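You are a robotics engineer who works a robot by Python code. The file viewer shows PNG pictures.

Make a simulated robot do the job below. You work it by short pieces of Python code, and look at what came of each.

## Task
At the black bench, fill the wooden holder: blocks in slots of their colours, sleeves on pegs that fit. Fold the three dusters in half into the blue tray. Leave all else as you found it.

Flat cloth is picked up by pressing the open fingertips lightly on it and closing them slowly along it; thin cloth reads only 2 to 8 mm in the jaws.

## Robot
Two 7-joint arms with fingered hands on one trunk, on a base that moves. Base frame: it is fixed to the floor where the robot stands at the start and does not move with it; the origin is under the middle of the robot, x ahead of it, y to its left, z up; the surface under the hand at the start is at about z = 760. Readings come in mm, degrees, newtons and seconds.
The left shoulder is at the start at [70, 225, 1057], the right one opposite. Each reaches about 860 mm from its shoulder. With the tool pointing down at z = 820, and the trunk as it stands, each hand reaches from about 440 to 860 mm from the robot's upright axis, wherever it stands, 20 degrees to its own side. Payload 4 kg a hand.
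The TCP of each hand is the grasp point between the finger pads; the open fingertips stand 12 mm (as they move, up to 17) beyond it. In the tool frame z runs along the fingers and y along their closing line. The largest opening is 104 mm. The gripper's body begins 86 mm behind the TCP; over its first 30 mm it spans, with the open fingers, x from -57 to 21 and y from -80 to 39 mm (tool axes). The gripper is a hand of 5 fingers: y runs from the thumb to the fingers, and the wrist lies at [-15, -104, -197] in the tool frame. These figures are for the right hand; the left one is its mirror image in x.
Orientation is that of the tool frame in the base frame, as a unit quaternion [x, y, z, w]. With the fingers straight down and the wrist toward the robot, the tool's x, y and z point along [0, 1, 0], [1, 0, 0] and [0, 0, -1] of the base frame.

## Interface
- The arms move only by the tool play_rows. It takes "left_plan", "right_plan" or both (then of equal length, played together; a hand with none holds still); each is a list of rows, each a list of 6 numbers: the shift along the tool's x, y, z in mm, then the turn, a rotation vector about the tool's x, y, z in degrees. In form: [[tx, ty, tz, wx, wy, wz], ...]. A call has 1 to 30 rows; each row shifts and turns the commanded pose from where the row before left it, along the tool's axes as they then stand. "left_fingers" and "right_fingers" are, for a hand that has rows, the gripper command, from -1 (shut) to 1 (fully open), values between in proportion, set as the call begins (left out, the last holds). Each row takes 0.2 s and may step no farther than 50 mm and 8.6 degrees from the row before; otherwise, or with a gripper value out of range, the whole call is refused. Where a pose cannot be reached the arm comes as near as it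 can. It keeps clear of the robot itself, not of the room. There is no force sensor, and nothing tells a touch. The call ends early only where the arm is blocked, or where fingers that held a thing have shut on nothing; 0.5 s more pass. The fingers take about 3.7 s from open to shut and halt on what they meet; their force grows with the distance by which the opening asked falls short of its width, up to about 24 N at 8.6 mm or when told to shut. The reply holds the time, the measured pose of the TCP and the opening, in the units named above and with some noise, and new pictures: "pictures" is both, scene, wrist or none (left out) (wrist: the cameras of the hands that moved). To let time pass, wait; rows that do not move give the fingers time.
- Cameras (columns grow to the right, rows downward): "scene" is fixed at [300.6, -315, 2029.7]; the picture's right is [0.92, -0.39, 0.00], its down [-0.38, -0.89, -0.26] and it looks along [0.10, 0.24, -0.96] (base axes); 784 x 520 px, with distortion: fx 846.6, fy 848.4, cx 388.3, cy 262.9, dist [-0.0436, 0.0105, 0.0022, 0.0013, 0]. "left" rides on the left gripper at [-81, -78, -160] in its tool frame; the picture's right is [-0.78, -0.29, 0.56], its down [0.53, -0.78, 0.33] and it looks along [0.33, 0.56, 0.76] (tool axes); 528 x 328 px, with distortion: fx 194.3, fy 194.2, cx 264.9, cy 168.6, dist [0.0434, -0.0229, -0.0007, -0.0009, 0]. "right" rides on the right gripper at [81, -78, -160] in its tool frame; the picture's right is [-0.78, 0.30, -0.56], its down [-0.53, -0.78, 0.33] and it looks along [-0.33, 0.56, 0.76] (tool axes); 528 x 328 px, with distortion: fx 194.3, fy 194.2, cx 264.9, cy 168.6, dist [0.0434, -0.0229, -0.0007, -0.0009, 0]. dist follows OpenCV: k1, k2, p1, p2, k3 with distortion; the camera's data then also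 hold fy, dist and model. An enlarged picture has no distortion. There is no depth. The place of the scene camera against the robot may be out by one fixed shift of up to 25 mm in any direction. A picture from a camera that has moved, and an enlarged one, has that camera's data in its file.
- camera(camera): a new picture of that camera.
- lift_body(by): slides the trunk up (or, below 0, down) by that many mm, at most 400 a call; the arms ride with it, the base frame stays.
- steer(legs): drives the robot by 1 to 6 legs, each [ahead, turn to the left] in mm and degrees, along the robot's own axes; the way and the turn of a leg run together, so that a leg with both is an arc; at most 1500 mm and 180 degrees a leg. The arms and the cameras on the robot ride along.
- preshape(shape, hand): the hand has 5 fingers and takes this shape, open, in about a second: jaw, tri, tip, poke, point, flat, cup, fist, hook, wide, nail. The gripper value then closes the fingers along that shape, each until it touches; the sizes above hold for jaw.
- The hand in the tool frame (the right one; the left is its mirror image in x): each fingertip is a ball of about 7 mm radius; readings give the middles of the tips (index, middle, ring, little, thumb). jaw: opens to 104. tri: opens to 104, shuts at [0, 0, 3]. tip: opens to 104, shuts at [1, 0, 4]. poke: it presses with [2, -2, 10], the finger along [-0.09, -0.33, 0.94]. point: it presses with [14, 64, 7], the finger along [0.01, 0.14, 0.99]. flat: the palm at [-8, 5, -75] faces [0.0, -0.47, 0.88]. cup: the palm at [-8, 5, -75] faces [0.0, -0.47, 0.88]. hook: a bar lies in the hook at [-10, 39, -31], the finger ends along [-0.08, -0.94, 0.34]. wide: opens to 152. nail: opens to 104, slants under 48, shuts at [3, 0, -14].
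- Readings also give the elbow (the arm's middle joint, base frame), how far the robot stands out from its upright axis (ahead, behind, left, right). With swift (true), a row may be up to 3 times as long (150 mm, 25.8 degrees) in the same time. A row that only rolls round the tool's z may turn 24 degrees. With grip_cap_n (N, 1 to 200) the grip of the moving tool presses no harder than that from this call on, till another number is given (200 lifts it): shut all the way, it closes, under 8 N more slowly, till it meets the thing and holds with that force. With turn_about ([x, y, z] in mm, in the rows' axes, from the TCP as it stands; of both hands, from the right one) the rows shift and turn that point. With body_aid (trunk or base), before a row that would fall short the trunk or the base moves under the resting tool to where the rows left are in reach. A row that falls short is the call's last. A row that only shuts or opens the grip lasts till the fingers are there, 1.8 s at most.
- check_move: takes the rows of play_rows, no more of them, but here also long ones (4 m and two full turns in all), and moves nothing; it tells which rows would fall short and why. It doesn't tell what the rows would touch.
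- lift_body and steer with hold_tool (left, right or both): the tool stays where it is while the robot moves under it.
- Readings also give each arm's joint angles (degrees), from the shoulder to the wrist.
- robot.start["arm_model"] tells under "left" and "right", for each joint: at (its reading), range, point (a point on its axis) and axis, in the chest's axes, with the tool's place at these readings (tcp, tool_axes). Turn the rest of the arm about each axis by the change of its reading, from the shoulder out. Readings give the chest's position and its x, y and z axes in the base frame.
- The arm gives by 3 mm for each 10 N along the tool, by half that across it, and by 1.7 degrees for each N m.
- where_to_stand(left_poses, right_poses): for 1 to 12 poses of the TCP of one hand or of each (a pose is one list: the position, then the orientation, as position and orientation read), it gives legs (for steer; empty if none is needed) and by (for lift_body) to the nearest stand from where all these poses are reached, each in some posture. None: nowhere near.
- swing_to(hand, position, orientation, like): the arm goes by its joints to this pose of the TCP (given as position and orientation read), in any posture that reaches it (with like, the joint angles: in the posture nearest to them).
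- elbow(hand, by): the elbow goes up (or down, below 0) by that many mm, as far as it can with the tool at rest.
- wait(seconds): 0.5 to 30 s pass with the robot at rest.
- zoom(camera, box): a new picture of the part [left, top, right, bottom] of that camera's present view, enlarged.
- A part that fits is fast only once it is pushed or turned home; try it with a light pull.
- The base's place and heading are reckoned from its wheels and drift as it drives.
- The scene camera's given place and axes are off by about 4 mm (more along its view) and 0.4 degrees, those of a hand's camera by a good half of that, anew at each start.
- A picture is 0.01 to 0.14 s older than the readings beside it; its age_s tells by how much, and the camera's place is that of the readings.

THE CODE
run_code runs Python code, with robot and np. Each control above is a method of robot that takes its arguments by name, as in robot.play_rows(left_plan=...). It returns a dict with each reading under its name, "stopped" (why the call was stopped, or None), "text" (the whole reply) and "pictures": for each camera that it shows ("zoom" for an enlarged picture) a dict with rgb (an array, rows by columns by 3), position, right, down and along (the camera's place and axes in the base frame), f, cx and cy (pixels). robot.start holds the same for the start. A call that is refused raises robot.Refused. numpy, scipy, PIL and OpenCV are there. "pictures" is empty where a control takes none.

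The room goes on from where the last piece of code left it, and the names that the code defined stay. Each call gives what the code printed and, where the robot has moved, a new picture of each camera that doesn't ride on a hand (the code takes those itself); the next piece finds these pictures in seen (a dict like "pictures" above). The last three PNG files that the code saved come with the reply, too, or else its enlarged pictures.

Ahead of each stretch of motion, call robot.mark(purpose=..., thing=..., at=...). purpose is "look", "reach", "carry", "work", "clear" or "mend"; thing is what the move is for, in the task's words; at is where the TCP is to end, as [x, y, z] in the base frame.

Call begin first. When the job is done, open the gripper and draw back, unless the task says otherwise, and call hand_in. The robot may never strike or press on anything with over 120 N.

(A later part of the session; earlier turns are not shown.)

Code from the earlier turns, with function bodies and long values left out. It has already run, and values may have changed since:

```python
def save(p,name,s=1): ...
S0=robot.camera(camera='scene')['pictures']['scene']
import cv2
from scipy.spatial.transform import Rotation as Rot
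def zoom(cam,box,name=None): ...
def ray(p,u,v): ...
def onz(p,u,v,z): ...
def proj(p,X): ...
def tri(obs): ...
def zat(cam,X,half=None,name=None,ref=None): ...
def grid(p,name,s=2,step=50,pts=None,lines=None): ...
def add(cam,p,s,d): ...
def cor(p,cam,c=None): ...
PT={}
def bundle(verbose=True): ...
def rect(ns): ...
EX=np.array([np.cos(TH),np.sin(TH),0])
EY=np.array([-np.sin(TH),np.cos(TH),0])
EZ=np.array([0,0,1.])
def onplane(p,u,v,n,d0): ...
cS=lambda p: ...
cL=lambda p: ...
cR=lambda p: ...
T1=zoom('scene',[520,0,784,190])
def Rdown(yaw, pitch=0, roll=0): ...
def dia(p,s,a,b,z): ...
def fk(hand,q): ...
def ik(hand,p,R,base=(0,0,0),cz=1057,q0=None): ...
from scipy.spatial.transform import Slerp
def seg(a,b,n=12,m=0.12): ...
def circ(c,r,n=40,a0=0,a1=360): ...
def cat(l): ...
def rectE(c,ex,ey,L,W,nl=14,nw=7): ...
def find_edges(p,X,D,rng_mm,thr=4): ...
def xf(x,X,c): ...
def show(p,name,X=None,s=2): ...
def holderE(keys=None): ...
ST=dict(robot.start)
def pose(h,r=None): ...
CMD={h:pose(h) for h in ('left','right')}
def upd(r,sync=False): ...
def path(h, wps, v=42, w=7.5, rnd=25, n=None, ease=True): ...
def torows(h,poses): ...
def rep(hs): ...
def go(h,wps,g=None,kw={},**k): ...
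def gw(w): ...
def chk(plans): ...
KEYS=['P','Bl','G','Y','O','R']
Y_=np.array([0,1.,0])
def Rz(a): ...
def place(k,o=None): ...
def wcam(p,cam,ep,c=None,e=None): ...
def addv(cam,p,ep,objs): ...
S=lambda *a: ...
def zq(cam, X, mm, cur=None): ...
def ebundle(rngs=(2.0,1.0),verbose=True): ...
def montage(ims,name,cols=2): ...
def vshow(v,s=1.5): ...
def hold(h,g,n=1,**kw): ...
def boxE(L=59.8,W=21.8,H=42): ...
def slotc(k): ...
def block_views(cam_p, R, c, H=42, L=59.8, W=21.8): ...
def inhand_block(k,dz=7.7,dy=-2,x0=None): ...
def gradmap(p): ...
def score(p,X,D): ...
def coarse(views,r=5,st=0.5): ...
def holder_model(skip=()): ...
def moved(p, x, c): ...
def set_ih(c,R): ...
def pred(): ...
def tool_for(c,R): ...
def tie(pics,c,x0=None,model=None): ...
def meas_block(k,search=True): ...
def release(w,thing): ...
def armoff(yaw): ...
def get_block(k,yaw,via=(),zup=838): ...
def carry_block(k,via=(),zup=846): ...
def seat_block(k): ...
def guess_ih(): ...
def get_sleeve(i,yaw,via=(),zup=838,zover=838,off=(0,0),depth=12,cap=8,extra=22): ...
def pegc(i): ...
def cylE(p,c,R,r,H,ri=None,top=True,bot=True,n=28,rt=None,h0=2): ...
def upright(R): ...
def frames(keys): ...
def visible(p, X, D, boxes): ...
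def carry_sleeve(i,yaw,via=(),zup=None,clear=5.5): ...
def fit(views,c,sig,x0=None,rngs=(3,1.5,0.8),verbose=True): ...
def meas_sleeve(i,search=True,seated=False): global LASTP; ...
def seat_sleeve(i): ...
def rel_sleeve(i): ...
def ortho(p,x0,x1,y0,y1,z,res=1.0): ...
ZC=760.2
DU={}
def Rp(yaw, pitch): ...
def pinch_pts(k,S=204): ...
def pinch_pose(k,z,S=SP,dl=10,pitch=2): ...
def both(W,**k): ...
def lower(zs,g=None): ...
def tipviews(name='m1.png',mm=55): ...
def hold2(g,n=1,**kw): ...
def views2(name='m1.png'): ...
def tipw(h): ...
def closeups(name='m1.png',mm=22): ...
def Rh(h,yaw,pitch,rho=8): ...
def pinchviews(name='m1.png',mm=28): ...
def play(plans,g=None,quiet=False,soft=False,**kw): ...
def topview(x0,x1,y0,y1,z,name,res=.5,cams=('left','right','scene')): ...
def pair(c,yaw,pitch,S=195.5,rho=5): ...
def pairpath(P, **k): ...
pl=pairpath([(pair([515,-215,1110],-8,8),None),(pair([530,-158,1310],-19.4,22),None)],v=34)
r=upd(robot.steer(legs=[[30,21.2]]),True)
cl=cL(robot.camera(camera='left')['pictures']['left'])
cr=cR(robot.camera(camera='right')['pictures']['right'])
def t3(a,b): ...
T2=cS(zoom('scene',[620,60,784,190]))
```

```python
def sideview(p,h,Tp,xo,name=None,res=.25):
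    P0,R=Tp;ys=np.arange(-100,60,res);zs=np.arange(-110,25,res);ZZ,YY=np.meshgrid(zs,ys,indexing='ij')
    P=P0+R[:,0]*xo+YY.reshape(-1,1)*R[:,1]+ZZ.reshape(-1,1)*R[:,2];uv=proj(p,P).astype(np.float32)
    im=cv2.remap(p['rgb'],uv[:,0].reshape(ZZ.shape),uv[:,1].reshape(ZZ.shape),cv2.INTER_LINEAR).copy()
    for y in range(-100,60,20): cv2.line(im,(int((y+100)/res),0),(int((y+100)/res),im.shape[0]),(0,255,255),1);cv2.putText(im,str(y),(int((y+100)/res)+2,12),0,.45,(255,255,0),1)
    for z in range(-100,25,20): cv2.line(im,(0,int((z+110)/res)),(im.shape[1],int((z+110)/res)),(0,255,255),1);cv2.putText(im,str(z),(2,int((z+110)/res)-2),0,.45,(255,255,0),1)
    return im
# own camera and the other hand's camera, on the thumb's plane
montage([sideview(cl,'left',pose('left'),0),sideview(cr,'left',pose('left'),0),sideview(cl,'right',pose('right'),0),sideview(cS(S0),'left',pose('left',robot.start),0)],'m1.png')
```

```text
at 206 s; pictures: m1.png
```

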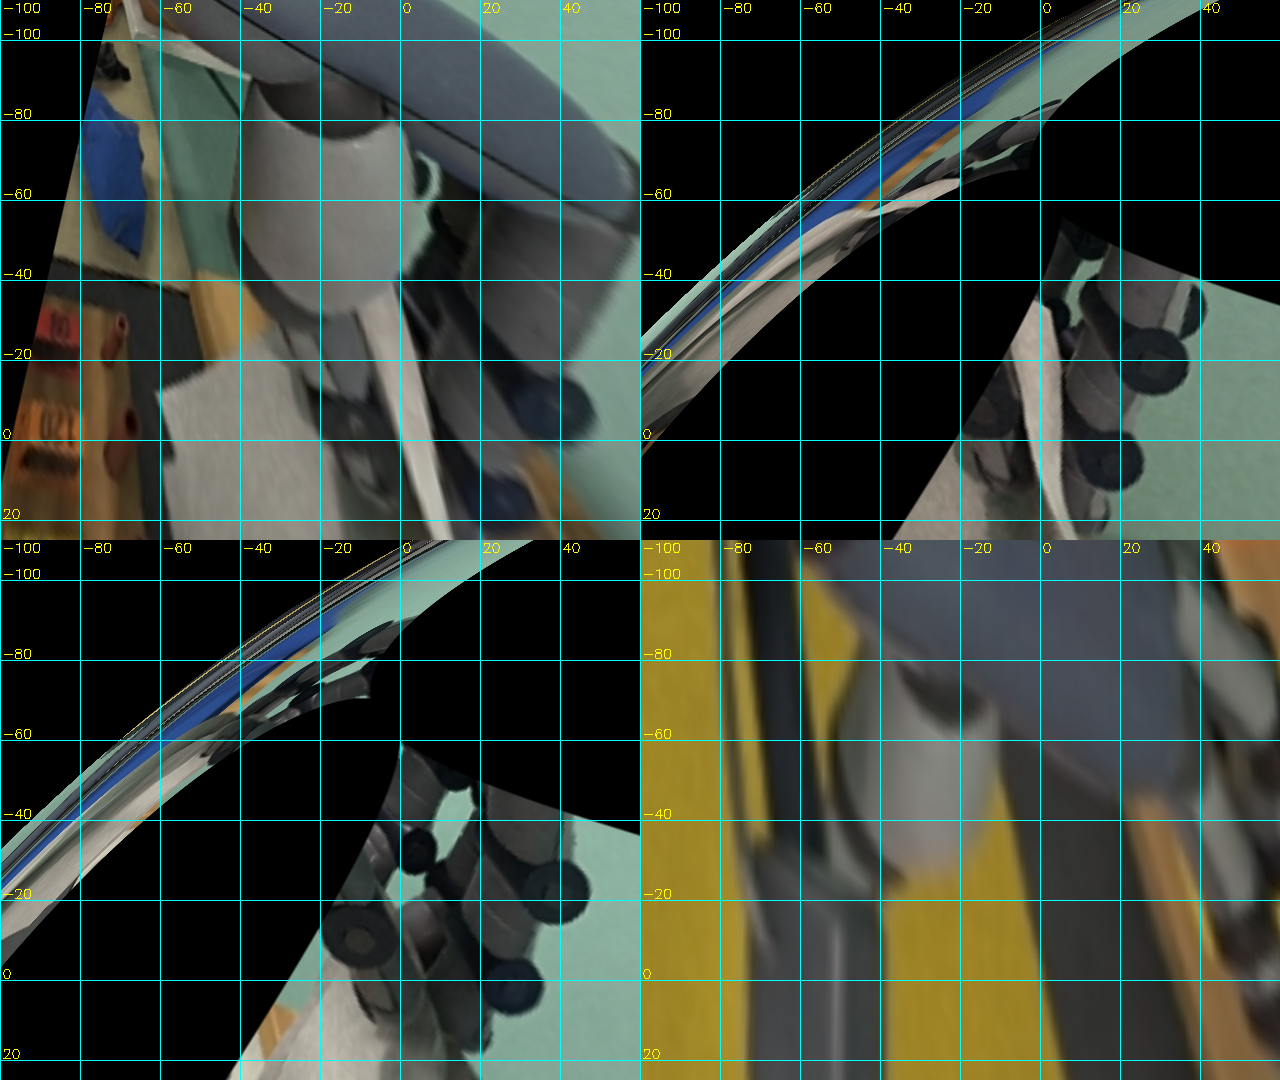

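```python
TC=np.array([800.,46,0])
def TP(u,z,pitch,S=195.5): return pair(TC+EX*(u-802)+EZ*z,4.4,pitch,S)
pl=pairpath([(TP(790,1302,26),None),(TP(862,1280,29),25),(TP(880,1252,29),14)],v=34)
print(len(pl['left']));r=chk(pl)
if 'every row' in r['text']:
    play(pl)
    views2();zoom('scene',[520,0,784,190],'m2.png')
```

```text
14
every row is in reach
left fingertips at the last pose, as now bent (base frame): [[875.0, 145.0, 1251.0], [875.0, 161.0, 1251.0], [868.0, 177.0, 1250.0], [865.0, 193.0, 1261.0], [863.0, 151.0, 1247.0]]
right fingertips at the last pose, as now bent (base frame): [[896.0, -40.0, 1253.0], [896.0, -55.0, 1252.0], [891.0, -72.0, 1251.0], [889.0, -89.0, 1261.0], [882.0, -45.0, 1249.0]]
left at [ 870.4  149.7 1252.2] err [0.1 0.3 0.2] rot err [ 0.2 -0.1 -0.2] w 0.0 elbow [412.0, 291.0, 1282.0] q [90.5, 11.9, -65.1, 45.8, 37.9, -50.0, 40.5] cz 1271.2
right at [ 885.1  -45.4 1251.1] err [-0.2  0.1 -0.9] rot err [-0.3  0.1  0.3] w 2.7 elbow [441.0, -230.0, 1274.0] q [88.5, 6.5, -55.7, 40.4, 34.4, -49.1, 32.7] cz 1271.2
at 210 s; pictures: scene, m1.png, m2.png
```

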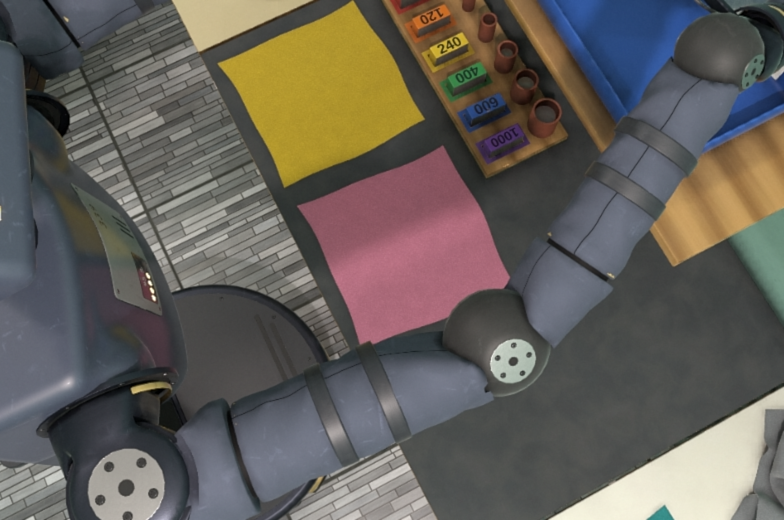

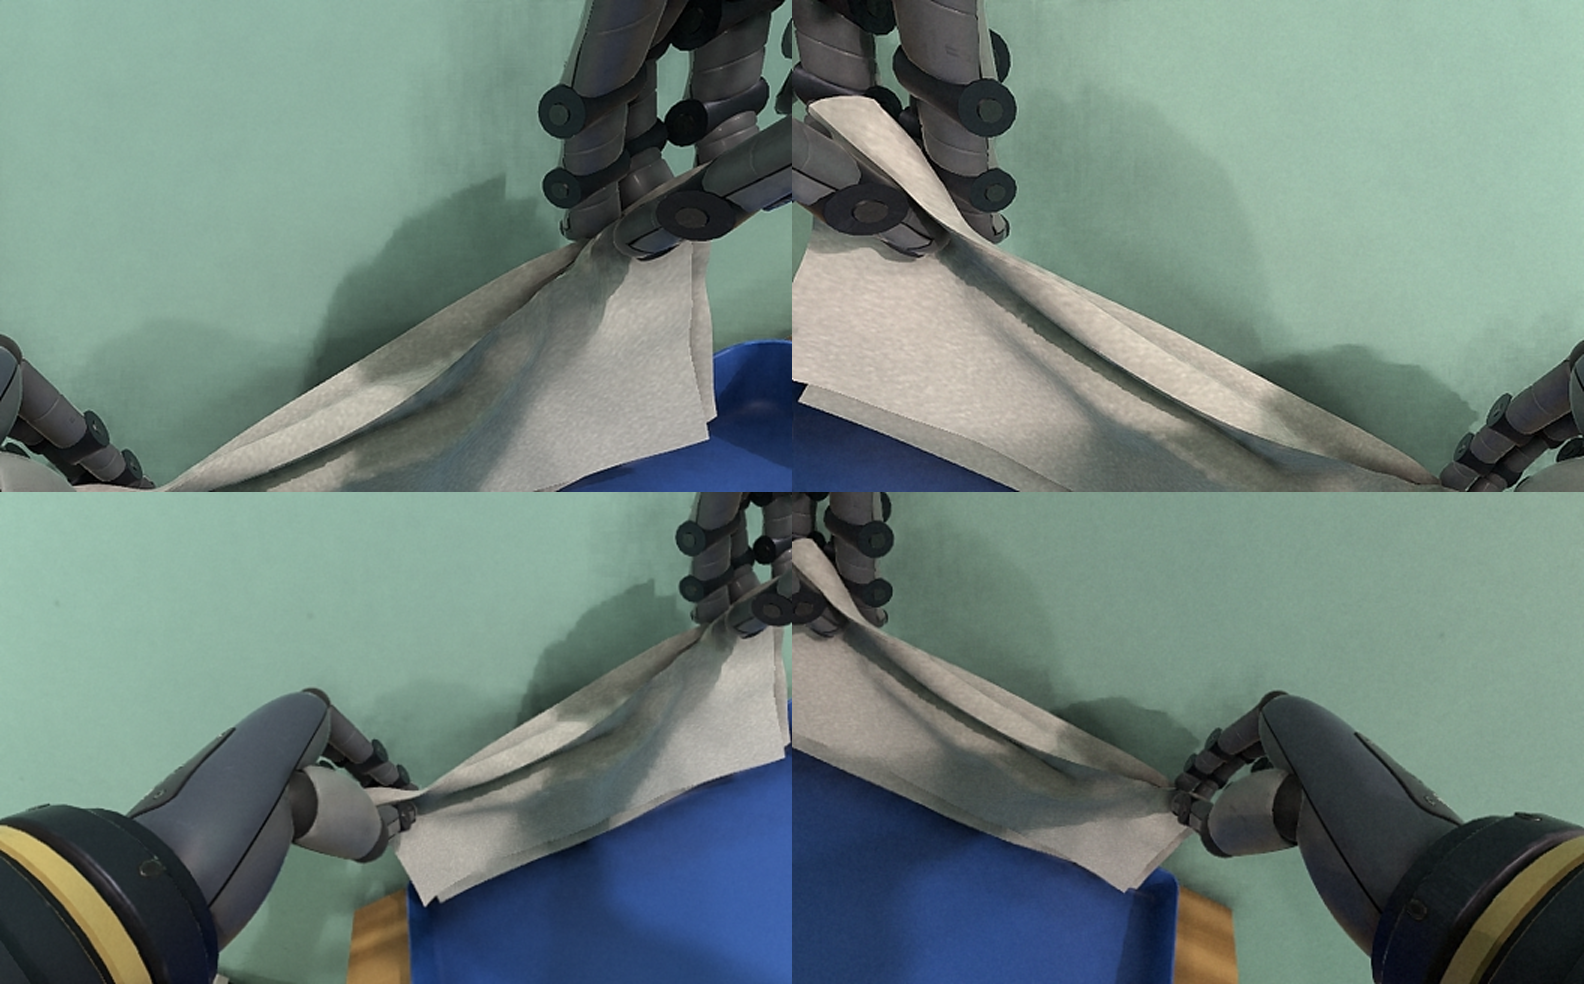

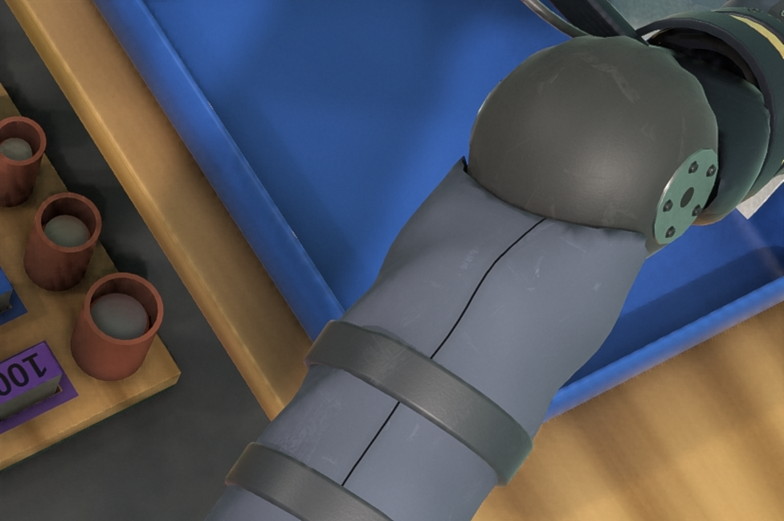

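```python
cl=cL(robot.camera(camera='left')['pictures']['left']);cr=cR(robot.camera(camera='right')['pictures']['right']);ps=cS(zoom('scene',[520,0,784,190]))
ps['position']=ps['position']+[-.5,-3.8,0]
print(tri([(cl,785/1.5,(759-492)/1.5),(cr,(1127-792)/1.5,(892-492)/1.5),(ps,749,219)]))
for uv in [(425,907),(438,903),(550,857),(650,812),(705,782)]:
    print(uv,onplane(cl,uv[0]/1.5,(uv[1]-492)/1.5,EX,(TC+EX*78)@EX))
print('left wall',[onz(cl,u/1.5,(v-492)/1.5,1160)@EY-TC@EY for u,v in [(410,890),(411,980)]],'right wall',[onz(cr,(u-792)/1.5,(v-492)/1.5,1160)@EY-TC@EY for u,v in [(1177,885),(1174,980)]])
```

```text
(array([ 894.1,  -66.1, 1134.5]), [4.8, 1.4, 6.2])
(425, 907) [ 866.3  200.4 1143.1]
(438, 903) [ 867.3  188.7 1141.2]
(550, 857) [ 874.8   90.7 1140. ]
(650, 812) [ 880.3   18.8 1143.4]
(705, 782) [ 883.   -16.3 1149.3]
left wall [np.float64(152.46907832837994), np.float64(156.2762016639648)] right wall [np.float64(-152.52948721496637), np.float64(-155.48850502299783)]
at 210 s; pictures: 509_zoom.png
```

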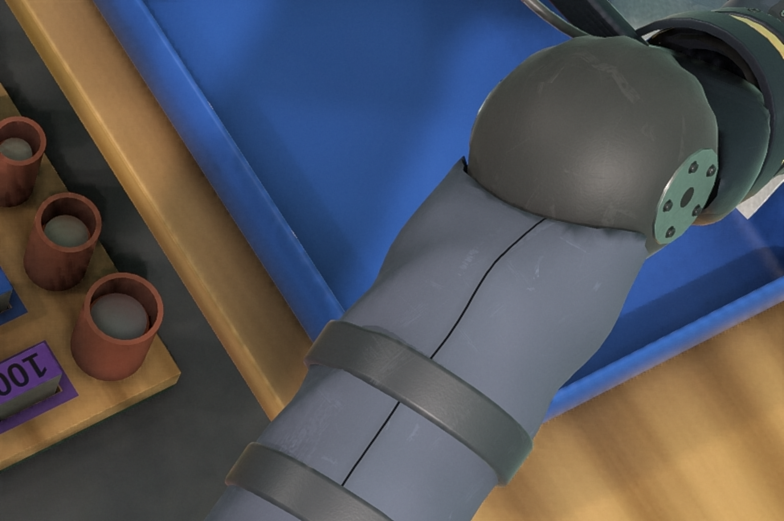

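```python
robot.mark(purpose='work',thing='white duster',at=[776,44,1146])
pl=pairpath([(TP(877,1236,28),10),(TP(778,1146,16,191),13)],rnd=.6)
print(len(pl['left']));r=chk(pl)
if 'every row' in r['text']:
    play(pl)
    views2();zoom('scene',[520,0,784,190],'m2.png')
```

```text
14
every row is in reach
left fingertips at the last pose, as now bent (base frame): [[773.0, 134.0, 1144.0], [773.0, 151.0, 1144.0], [767.0, 167.0, 1144.0], [765.0, 183.0, 1155.0], [761.0, 141.0, 1143.0]]
right fingertips at the last pose, as now bent (base frame): [[794.0, -46.0, 1144.0], [794.0, -61.0, 1144.0], [789.0, -78.0, 1144.0], [789.0, -95.0, 1155.0], [779.0, -50.0, 1144.0]]
left at [ 769.1  139.4 1146.2] err [0.4 0.  0.2] rot err [-0.  -0.1  0.1] w 0.0 elbow [387.0, 358.0, 1225.0] q [79.9, 24.2, -66.9, 76.0, 38.4, -67.1, 53.1] cz 1271.3
right at [ 783.   -51.1 1145.4] err [-0.4 -0.  -0.6] rot err [ 0.   0.1 -0. ] w 2.7 elbow [424.0, -303.0, 1203.0] q [75.6, 19.4, -58.4, 73.1, 34.9, -68.3, 45.9] cz 1271.3
at 213 s; pictures: scene, m1.png, m2.png
```

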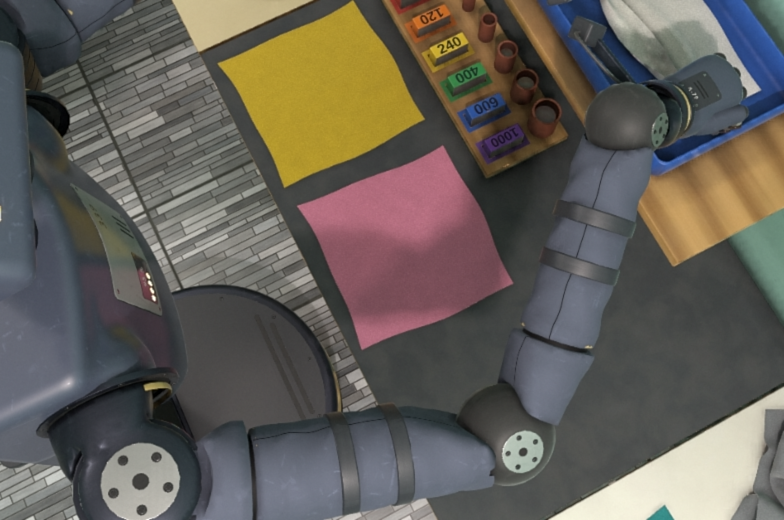

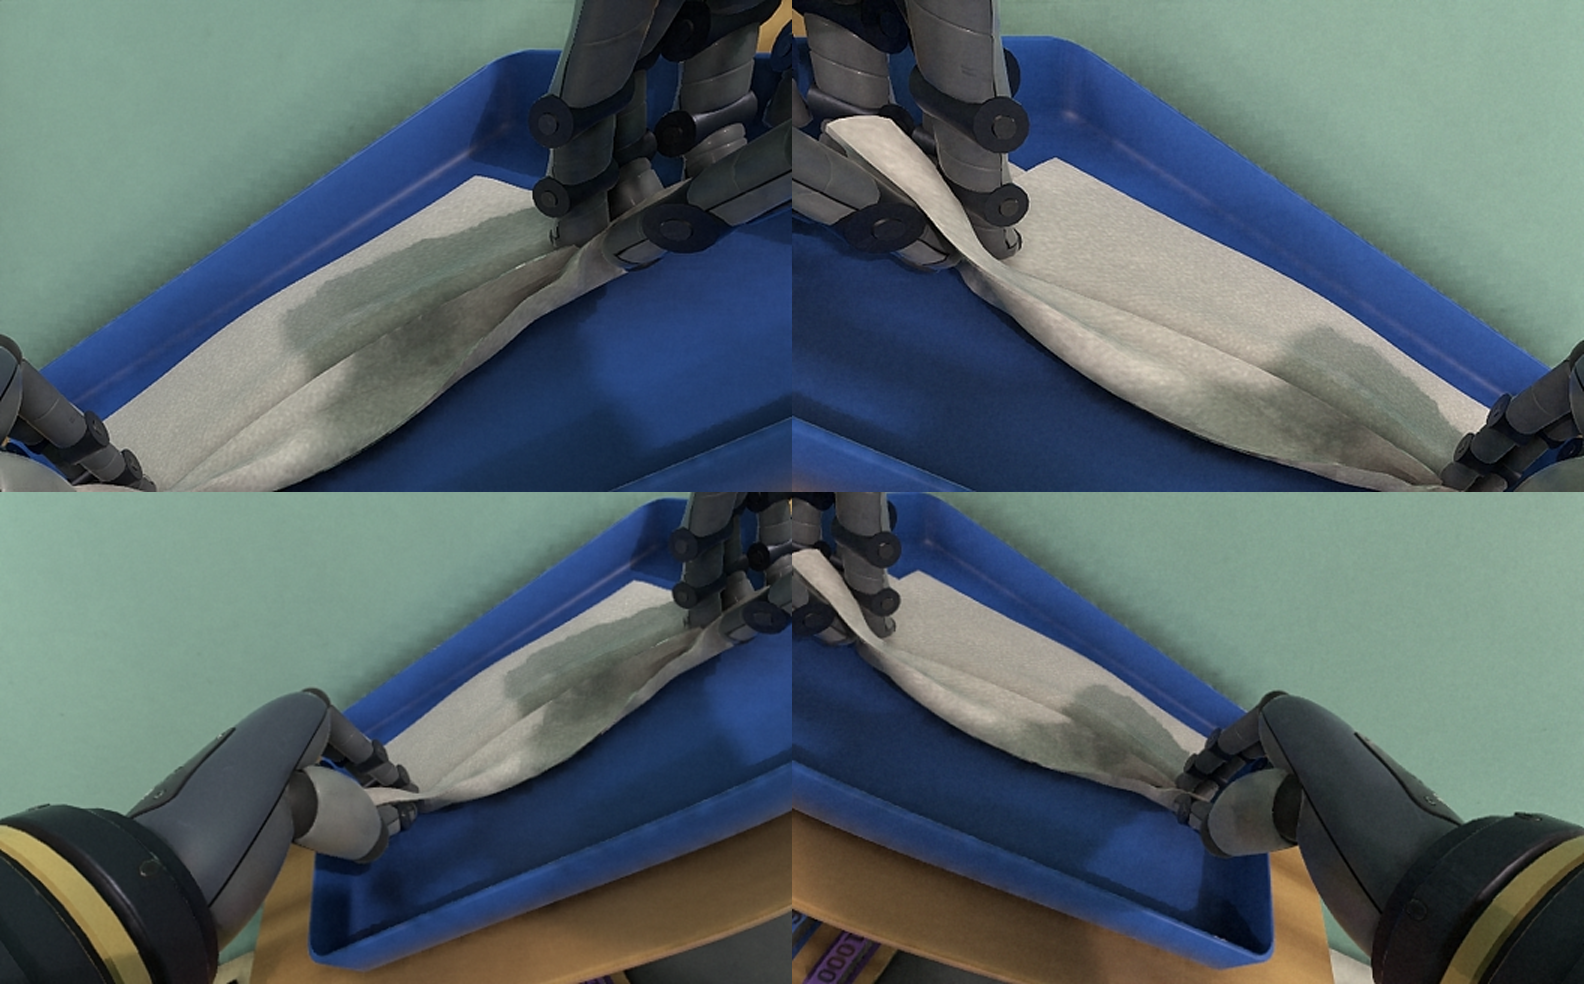

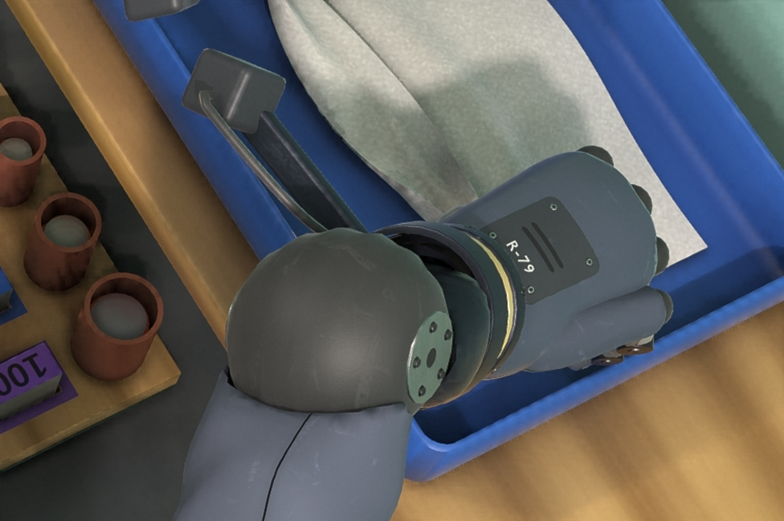

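```python
robot.mark(purpose='clear',thing='white duster',at=[750,42,1215])
seq=[TP(778-2*k,1146+.5*k,16,191) for k in range(1,9)]
play({h:[q[h] for q in seq] for h in CMD},gw(42),soft=True)
views2()
```

```text
left at [ 753.8  138.2 1149.9] err [ 1.   0.1 -0.1] rot err [-0.  -0.1  0.1] w 42.6 elbow [383.0, 367.0, 1224.0] q [79.5, 25.9, -66.5, 80.5, 38.1, -69.6, 54.8] cz 1271.3
right at [ 766.8  -52.6 1149.2] err [-0.6 -0.3 -0.8] rot err [ 0.   0.1 -0. ] w 41.4 elbow [421.0, -313.0, 1200.0] q [74.8, 21.2, -58.0, 78.1, 34.5, -71.0, 47.6] cz 1271.3
at 215 s; pictures: scene, m1.png
```

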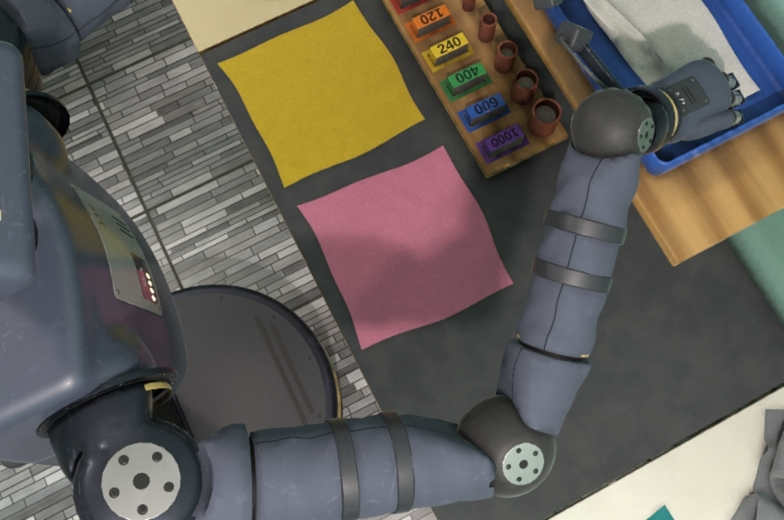

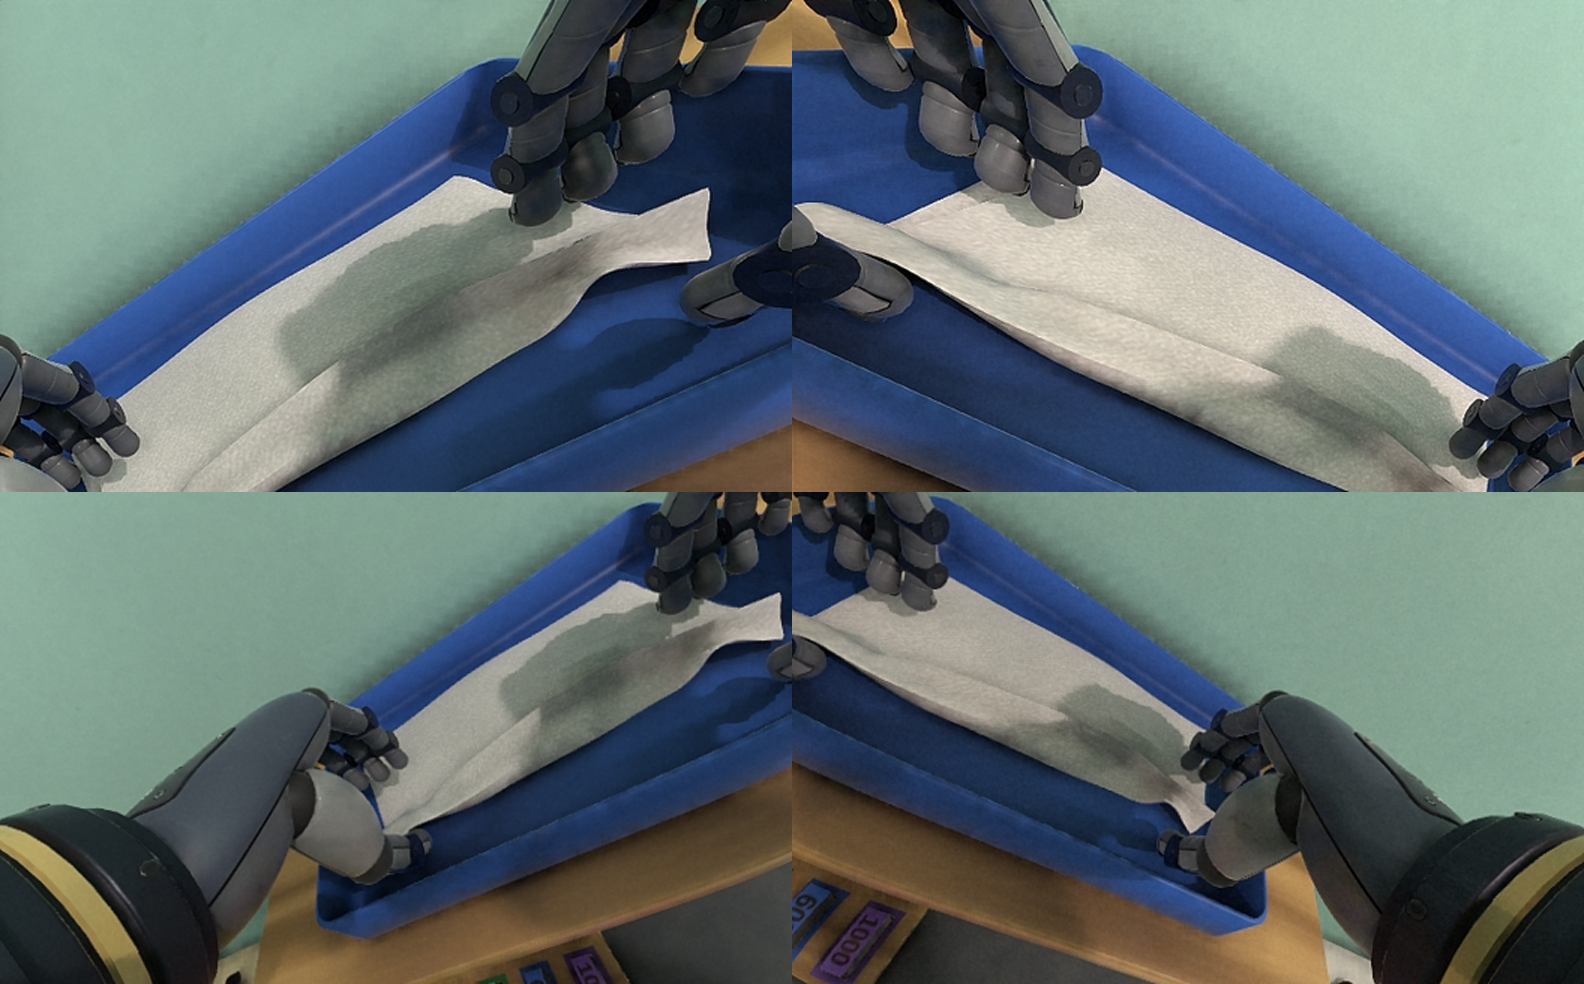

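```python
pl=pairpath([(TP(758,1178,15,192),12),(TP(715,1225,16,196),28)],rnd=.6)
play(pl,soft=True)
def trayview(name='m1.png',z=1128):
    topview(670,930,-130,220,z,name,.66)
trayview();views2('m2.png')
```

```text
left at [ 706.   136.7 1224.8] err [ 0.3 -0.3 -0.2] rot err [-0.1 -0.1  0.2] w 42.6 elbow [378.0, 384.0, 1259.0] q [86.2, 29.1, -64.1, 90.4, 43.8, -80.6, 56.6] cz 1269.7
right at [ 720.6  -58.4 1224.1] err [-0.2 -0.  -0.9] rot err [ 0.1  0.  -0. ] w 41.4 elbow [422.0, -330.0, 1231.0] q [80.7, 24.2, -55.4, 88.2, 39.6, -82.6, 49.5] cz 1269.7
at 217 s; pictures: scene, m1.png, m2.png
```

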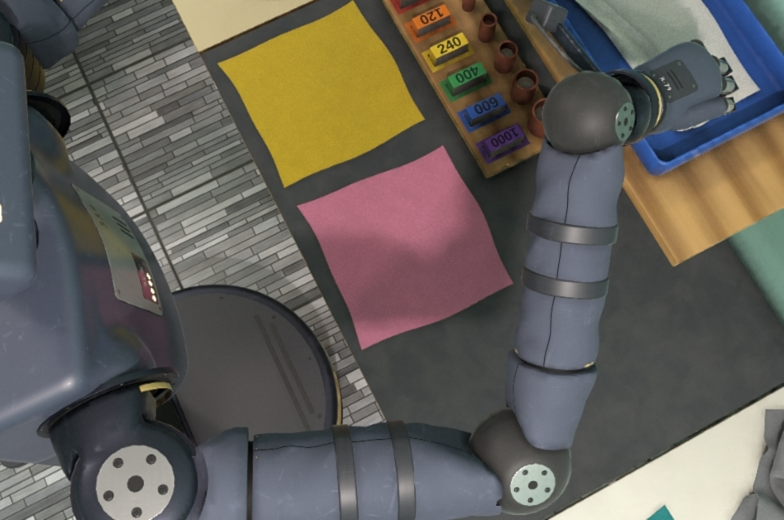

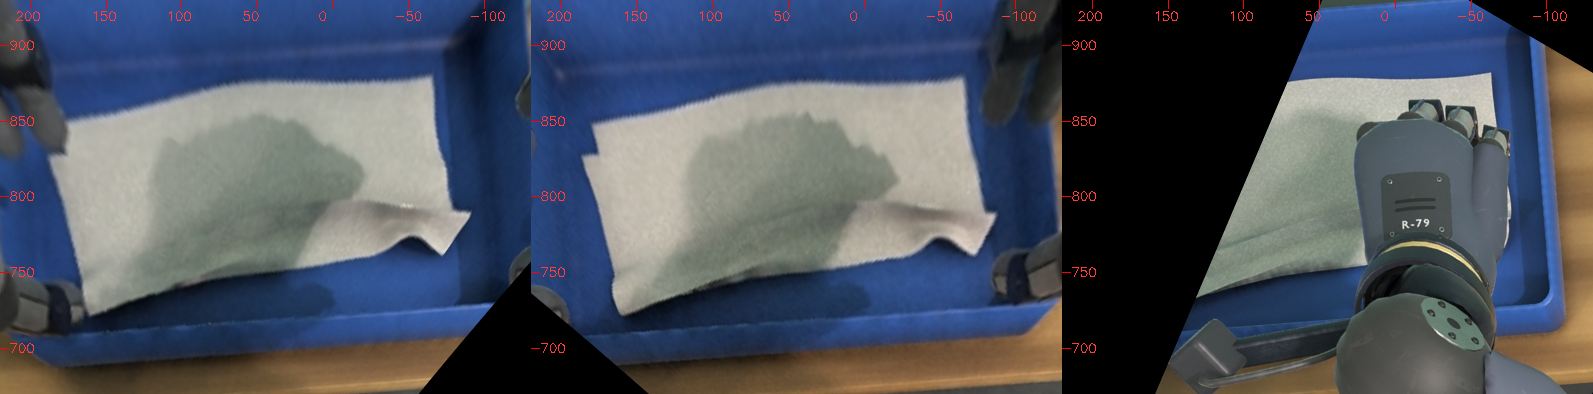

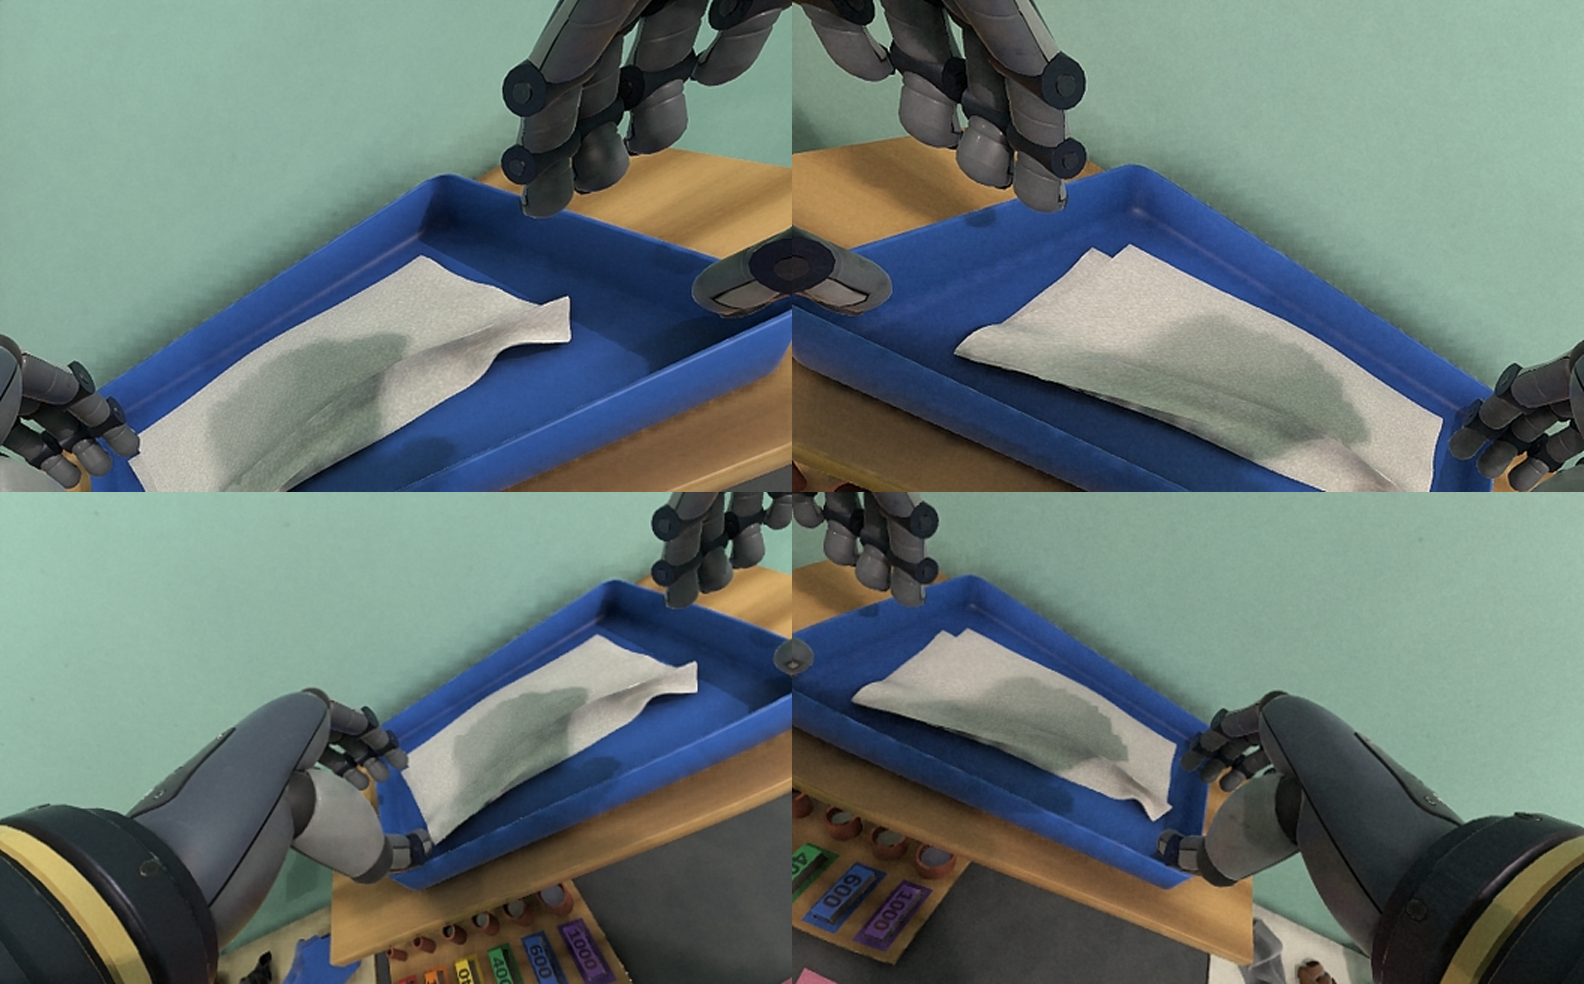

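```python
import inspect
print(DU)
rep(['left','right'])
```

```text
{'pink': array([[ 342.4,  149.7,  760.2],
       [ 596.3,  154.1,  760.2],
       [ 602.6,  -97.6,  760.2],
       [ 348.9, -101.7,  760.2]]), 'white': array([[ 360.8, -158.8,  760.2],
       [ 614.2, -143. ,  760.2],
       [ 622.9, -394.1,  760.2],
       [ 381. , -410. ,  760.2]]), 'yellow': array([[311.7, 436.5, 760.2],
       [566.8, 456.6, 760.2],
       [586.9, 207.9, 760.2],
       [334.7, 186.5, 760.2]])}
left at [ 706.   136.7 1224.8] err [ 0.3 -0.3 -0.2] rot err [-0.1 -0.1  0.2] w 42.6 elbow [378.0, 384.0, 1259.0] q [86.2, 29.1, -64.1, 90.4, 43.8, -80.6, 56.6] cz 1269.7
right at [ 720.6  -58.4 1224.1] err [-0.2 -0.  -0.9] rot err [ 0.1  0.  -0. ] w 41.4 elbow [422.0, -330.0, 1231.0] q [80.7, 24.2, -55.4, 88.2, 39.6, -82.6, 49.5] cz 1269.7
at 217 s; pictures: none, as the robot has not moved
```

```python
r=robot.camera(camera='scene');from PIL import Image
Image.fromarray(r['pictures']['scene']['rgb']).resize((1568,1040),Image.LANCZOS).save('m1.png')
print(ST.keys())
print(ST['left_fingertips'],ST['right_fingertips'])
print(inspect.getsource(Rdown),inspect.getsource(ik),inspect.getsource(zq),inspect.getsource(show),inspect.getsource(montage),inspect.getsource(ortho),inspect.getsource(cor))
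```

```text
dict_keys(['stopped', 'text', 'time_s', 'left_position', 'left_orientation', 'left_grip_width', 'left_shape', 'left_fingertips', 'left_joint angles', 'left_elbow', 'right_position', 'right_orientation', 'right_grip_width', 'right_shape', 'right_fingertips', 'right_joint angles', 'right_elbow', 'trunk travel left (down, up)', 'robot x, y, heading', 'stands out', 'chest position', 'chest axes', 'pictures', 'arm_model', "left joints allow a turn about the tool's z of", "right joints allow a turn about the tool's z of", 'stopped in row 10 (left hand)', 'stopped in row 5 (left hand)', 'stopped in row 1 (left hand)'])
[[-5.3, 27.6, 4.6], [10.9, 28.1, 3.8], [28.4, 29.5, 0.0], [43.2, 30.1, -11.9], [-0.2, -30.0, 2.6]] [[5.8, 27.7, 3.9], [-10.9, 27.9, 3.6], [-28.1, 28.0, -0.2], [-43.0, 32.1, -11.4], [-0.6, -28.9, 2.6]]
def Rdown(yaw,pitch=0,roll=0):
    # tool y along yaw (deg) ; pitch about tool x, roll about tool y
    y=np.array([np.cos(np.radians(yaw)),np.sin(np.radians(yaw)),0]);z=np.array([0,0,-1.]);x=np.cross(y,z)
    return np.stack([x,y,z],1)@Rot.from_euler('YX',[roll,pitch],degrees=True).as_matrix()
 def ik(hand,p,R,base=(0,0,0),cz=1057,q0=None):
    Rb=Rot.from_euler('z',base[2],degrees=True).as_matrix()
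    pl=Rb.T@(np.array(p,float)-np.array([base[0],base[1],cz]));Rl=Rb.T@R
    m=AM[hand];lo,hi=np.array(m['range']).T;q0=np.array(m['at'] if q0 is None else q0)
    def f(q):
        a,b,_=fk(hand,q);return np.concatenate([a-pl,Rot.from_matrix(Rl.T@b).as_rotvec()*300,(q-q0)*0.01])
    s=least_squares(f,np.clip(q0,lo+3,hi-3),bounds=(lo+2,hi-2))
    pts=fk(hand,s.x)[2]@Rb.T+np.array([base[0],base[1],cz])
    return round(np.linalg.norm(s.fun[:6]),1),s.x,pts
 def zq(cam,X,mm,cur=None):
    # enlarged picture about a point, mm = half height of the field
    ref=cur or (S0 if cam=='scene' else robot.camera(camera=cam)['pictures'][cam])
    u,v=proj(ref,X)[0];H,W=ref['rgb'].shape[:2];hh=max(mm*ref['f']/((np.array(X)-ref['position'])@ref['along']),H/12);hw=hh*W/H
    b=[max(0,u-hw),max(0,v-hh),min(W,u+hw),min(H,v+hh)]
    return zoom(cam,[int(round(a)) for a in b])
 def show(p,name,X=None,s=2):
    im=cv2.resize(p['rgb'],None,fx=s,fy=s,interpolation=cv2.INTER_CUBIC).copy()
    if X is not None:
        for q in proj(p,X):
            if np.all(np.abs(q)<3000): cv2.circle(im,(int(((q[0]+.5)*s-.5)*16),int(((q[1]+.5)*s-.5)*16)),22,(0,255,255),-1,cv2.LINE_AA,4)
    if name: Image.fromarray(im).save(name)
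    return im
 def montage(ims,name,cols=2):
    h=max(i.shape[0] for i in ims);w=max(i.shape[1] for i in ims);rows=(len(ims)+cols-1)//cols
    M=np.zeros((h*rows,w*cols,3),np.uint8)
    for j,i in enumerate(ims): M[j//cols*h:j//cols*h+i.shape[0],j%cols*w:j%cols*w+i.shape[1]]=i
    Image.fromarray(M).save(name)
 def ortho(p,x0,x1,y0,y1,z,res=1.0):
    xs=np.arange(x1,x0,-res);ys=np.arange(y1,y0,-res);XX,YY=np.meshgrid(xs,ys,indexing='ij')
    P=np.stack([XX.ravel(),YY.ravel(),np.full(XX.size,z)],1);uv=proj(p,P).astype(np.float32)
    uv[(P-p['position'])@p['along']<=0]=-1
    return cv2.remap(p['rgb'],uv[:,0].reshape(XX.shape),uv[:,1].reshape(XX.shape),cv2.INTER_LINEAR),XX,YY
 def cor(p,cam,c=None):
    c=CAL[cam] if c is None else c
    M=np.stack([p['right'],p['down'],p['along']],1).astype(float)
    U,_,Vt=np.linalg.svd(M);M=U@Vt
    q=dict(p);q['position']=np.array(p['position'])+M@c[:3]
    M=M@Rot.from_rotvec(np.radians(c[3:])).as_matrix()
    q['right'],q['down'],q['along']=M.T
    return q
at 217 s; pictures: m1.png
```

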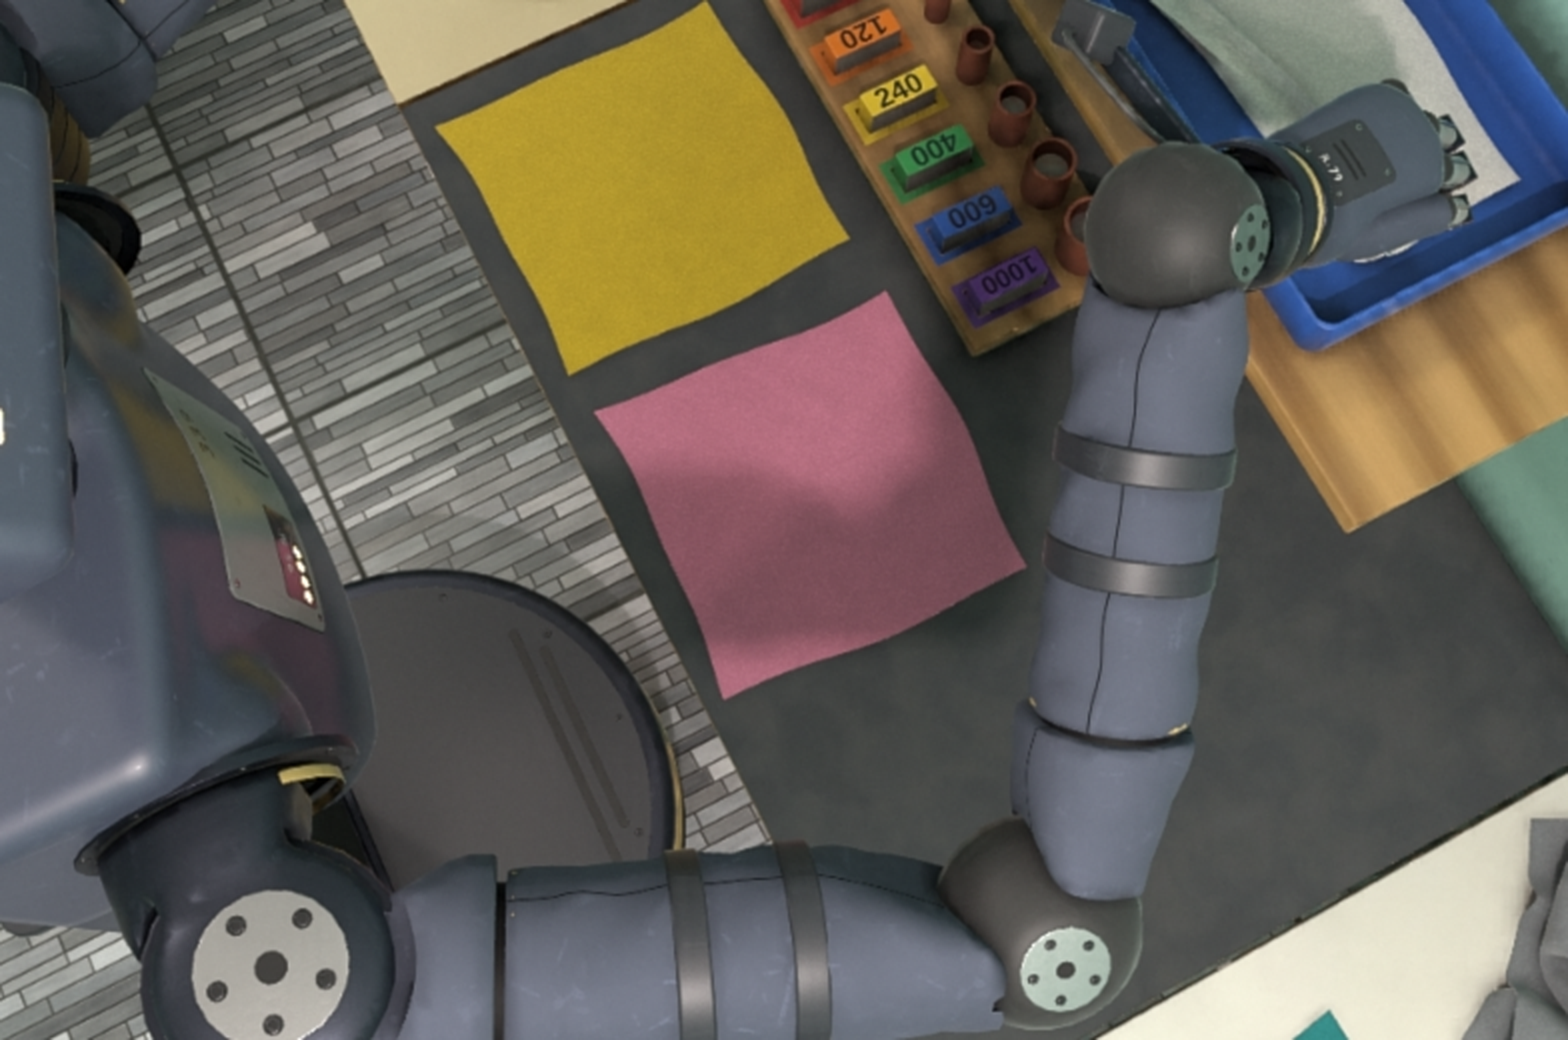

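```python
def outline(k,box):
    p=cS(zoom('scene',box));v=DU[k]
    x0,x1,y0,y1=v[:,0].min()-20,v[:,0].max()+20,v[:,1].min()-18,v[:,1].max()+18
    im,XX,YY=ortho(p,x0,x1,y0,y1,ZC,.5);f=im.astype(float)
    m=(f[...,0]-f[...,1]>25)&(f[...,2]>f[...,1]) if k=='pink' else (f[...,1]-f[...,2]>50)&(f[...,0]>f[...,1]*.95)
    n,lab,st,_=cv2.connectedComponentsWithStats(m.astype(np.uint8));m=lab==1+np.argmax(st[1:,4])
    P=np.stack([XX[m],YY[m]],1);mid,u,yaw=pinch_pts(k);u=u[:2];e=np.array([u[1],-u[0]])
    a=(P-mid[:2])@e;b=(P-mid[:2])@u
    print(k,'mid',mid,'yaw',yaw,'centroid',P.mean(0))
    for s in(-115,-98,-50,0,50,98,115):
        q=a[np.abs(b-s)<1];w=b[np.abs(a-s)<1];print(s,'along x',q.min().round(1),q.max().round(1),'mid',((q.min()+q.max())/2).round(1),'| along y',w.min().round(1),w.max().round(1),((w.min()+w.max())/2).round(1))
    return im
a=outline('pink',[270,130,560,365]);b=outline('yellow',[180,0,480,200]);montage([a,b],'m1.png')
m,u,yaw=pinch_pts('pink')
c=m+np.array([1,-7,0])
P=[(pair([590,35,1215],3.5,12,196,4),None),(pair([520,28,1080],2.5,6,196,3.5),None),(pair([c[0]+4,c[1],880],yaw,1.5,196,3),None),(pair([c[0],c[1],790],yaw,.7,196,3),25)]
pl=pairpath(P,v=42);print(len(pl['left']));chk(pl)
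```

```text
pink mid [472.5  26.1 760.2] yaw 1.4591818556216485 centroid [476.3  24.1]
-115 along x -126.4 125.7 mid -0.4 | along y -124.2 126.4 1.1
-98 along x -124.5 125.1 mid 0.3 | along y -123.6 125.5 0.9
-50 along x -119.8 128.9 mid 4.6 | along y -126.8 125.3 -0.8
0 along x -121.0 134.1 mid 6.6 | along y -131.6 124.0 -3.8
50 along x -119.2 130.4 mid 5.6 | along y -130.9 120.2 -5.3
98 along x -123.0 127.6 mid 2.3 | along y -126.6 122.0 -2.3
115 along x -125.6 127.1 mid 0.8 | along y -126.5 124.0 -1.3
yellow mid [450.  321.9 760.2] yaw 4.948459324981385 centroid [453.3 319.9]
-115 along x -126.1 126.5 mid 0.2 | along y -124.9 125.2 0.2
-98 along x -123.6 125.9 mid 1.2 | along y -124.8 124.2 -0.3
-50 along x -120.4 129.1 mid 4.4 | along y -127.0 124.6 -1.2
0 along x -122.1 133.4 mid 5.7 | along y -131.8 123.8 -4.0
50 along x -120.7 129.2 mid 4.3 | along y -130.6 120.4 -5.1
98 along x -124.2 125.8 mid 0.8 | along y -126.3 122.8 -1.7
115 along x -127.6 125.3 mid -1.1 | along y -125.7 125.3 -0.2
18
every row is in reach
left fingertips at the last pose, as now bent (base frame): [[501.0, 111.0, 786.0], [500.0, 128.0, 785.0], [501.0, 146.0, 788.0], [501.0, 161.0, 800.0], [443.0, 116.0, 786.0]]
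right fingertips at the last pose, as now bent (base frame): [[503.0, -72.0, 786.0], [504.0, -89.0, 785.0], [504.0, -106.0, 788.0], [507.0, -122.0, 800.0], [446.0, -79.0, 786.0]]
at 217 s; pictures: scene, m1.png
```

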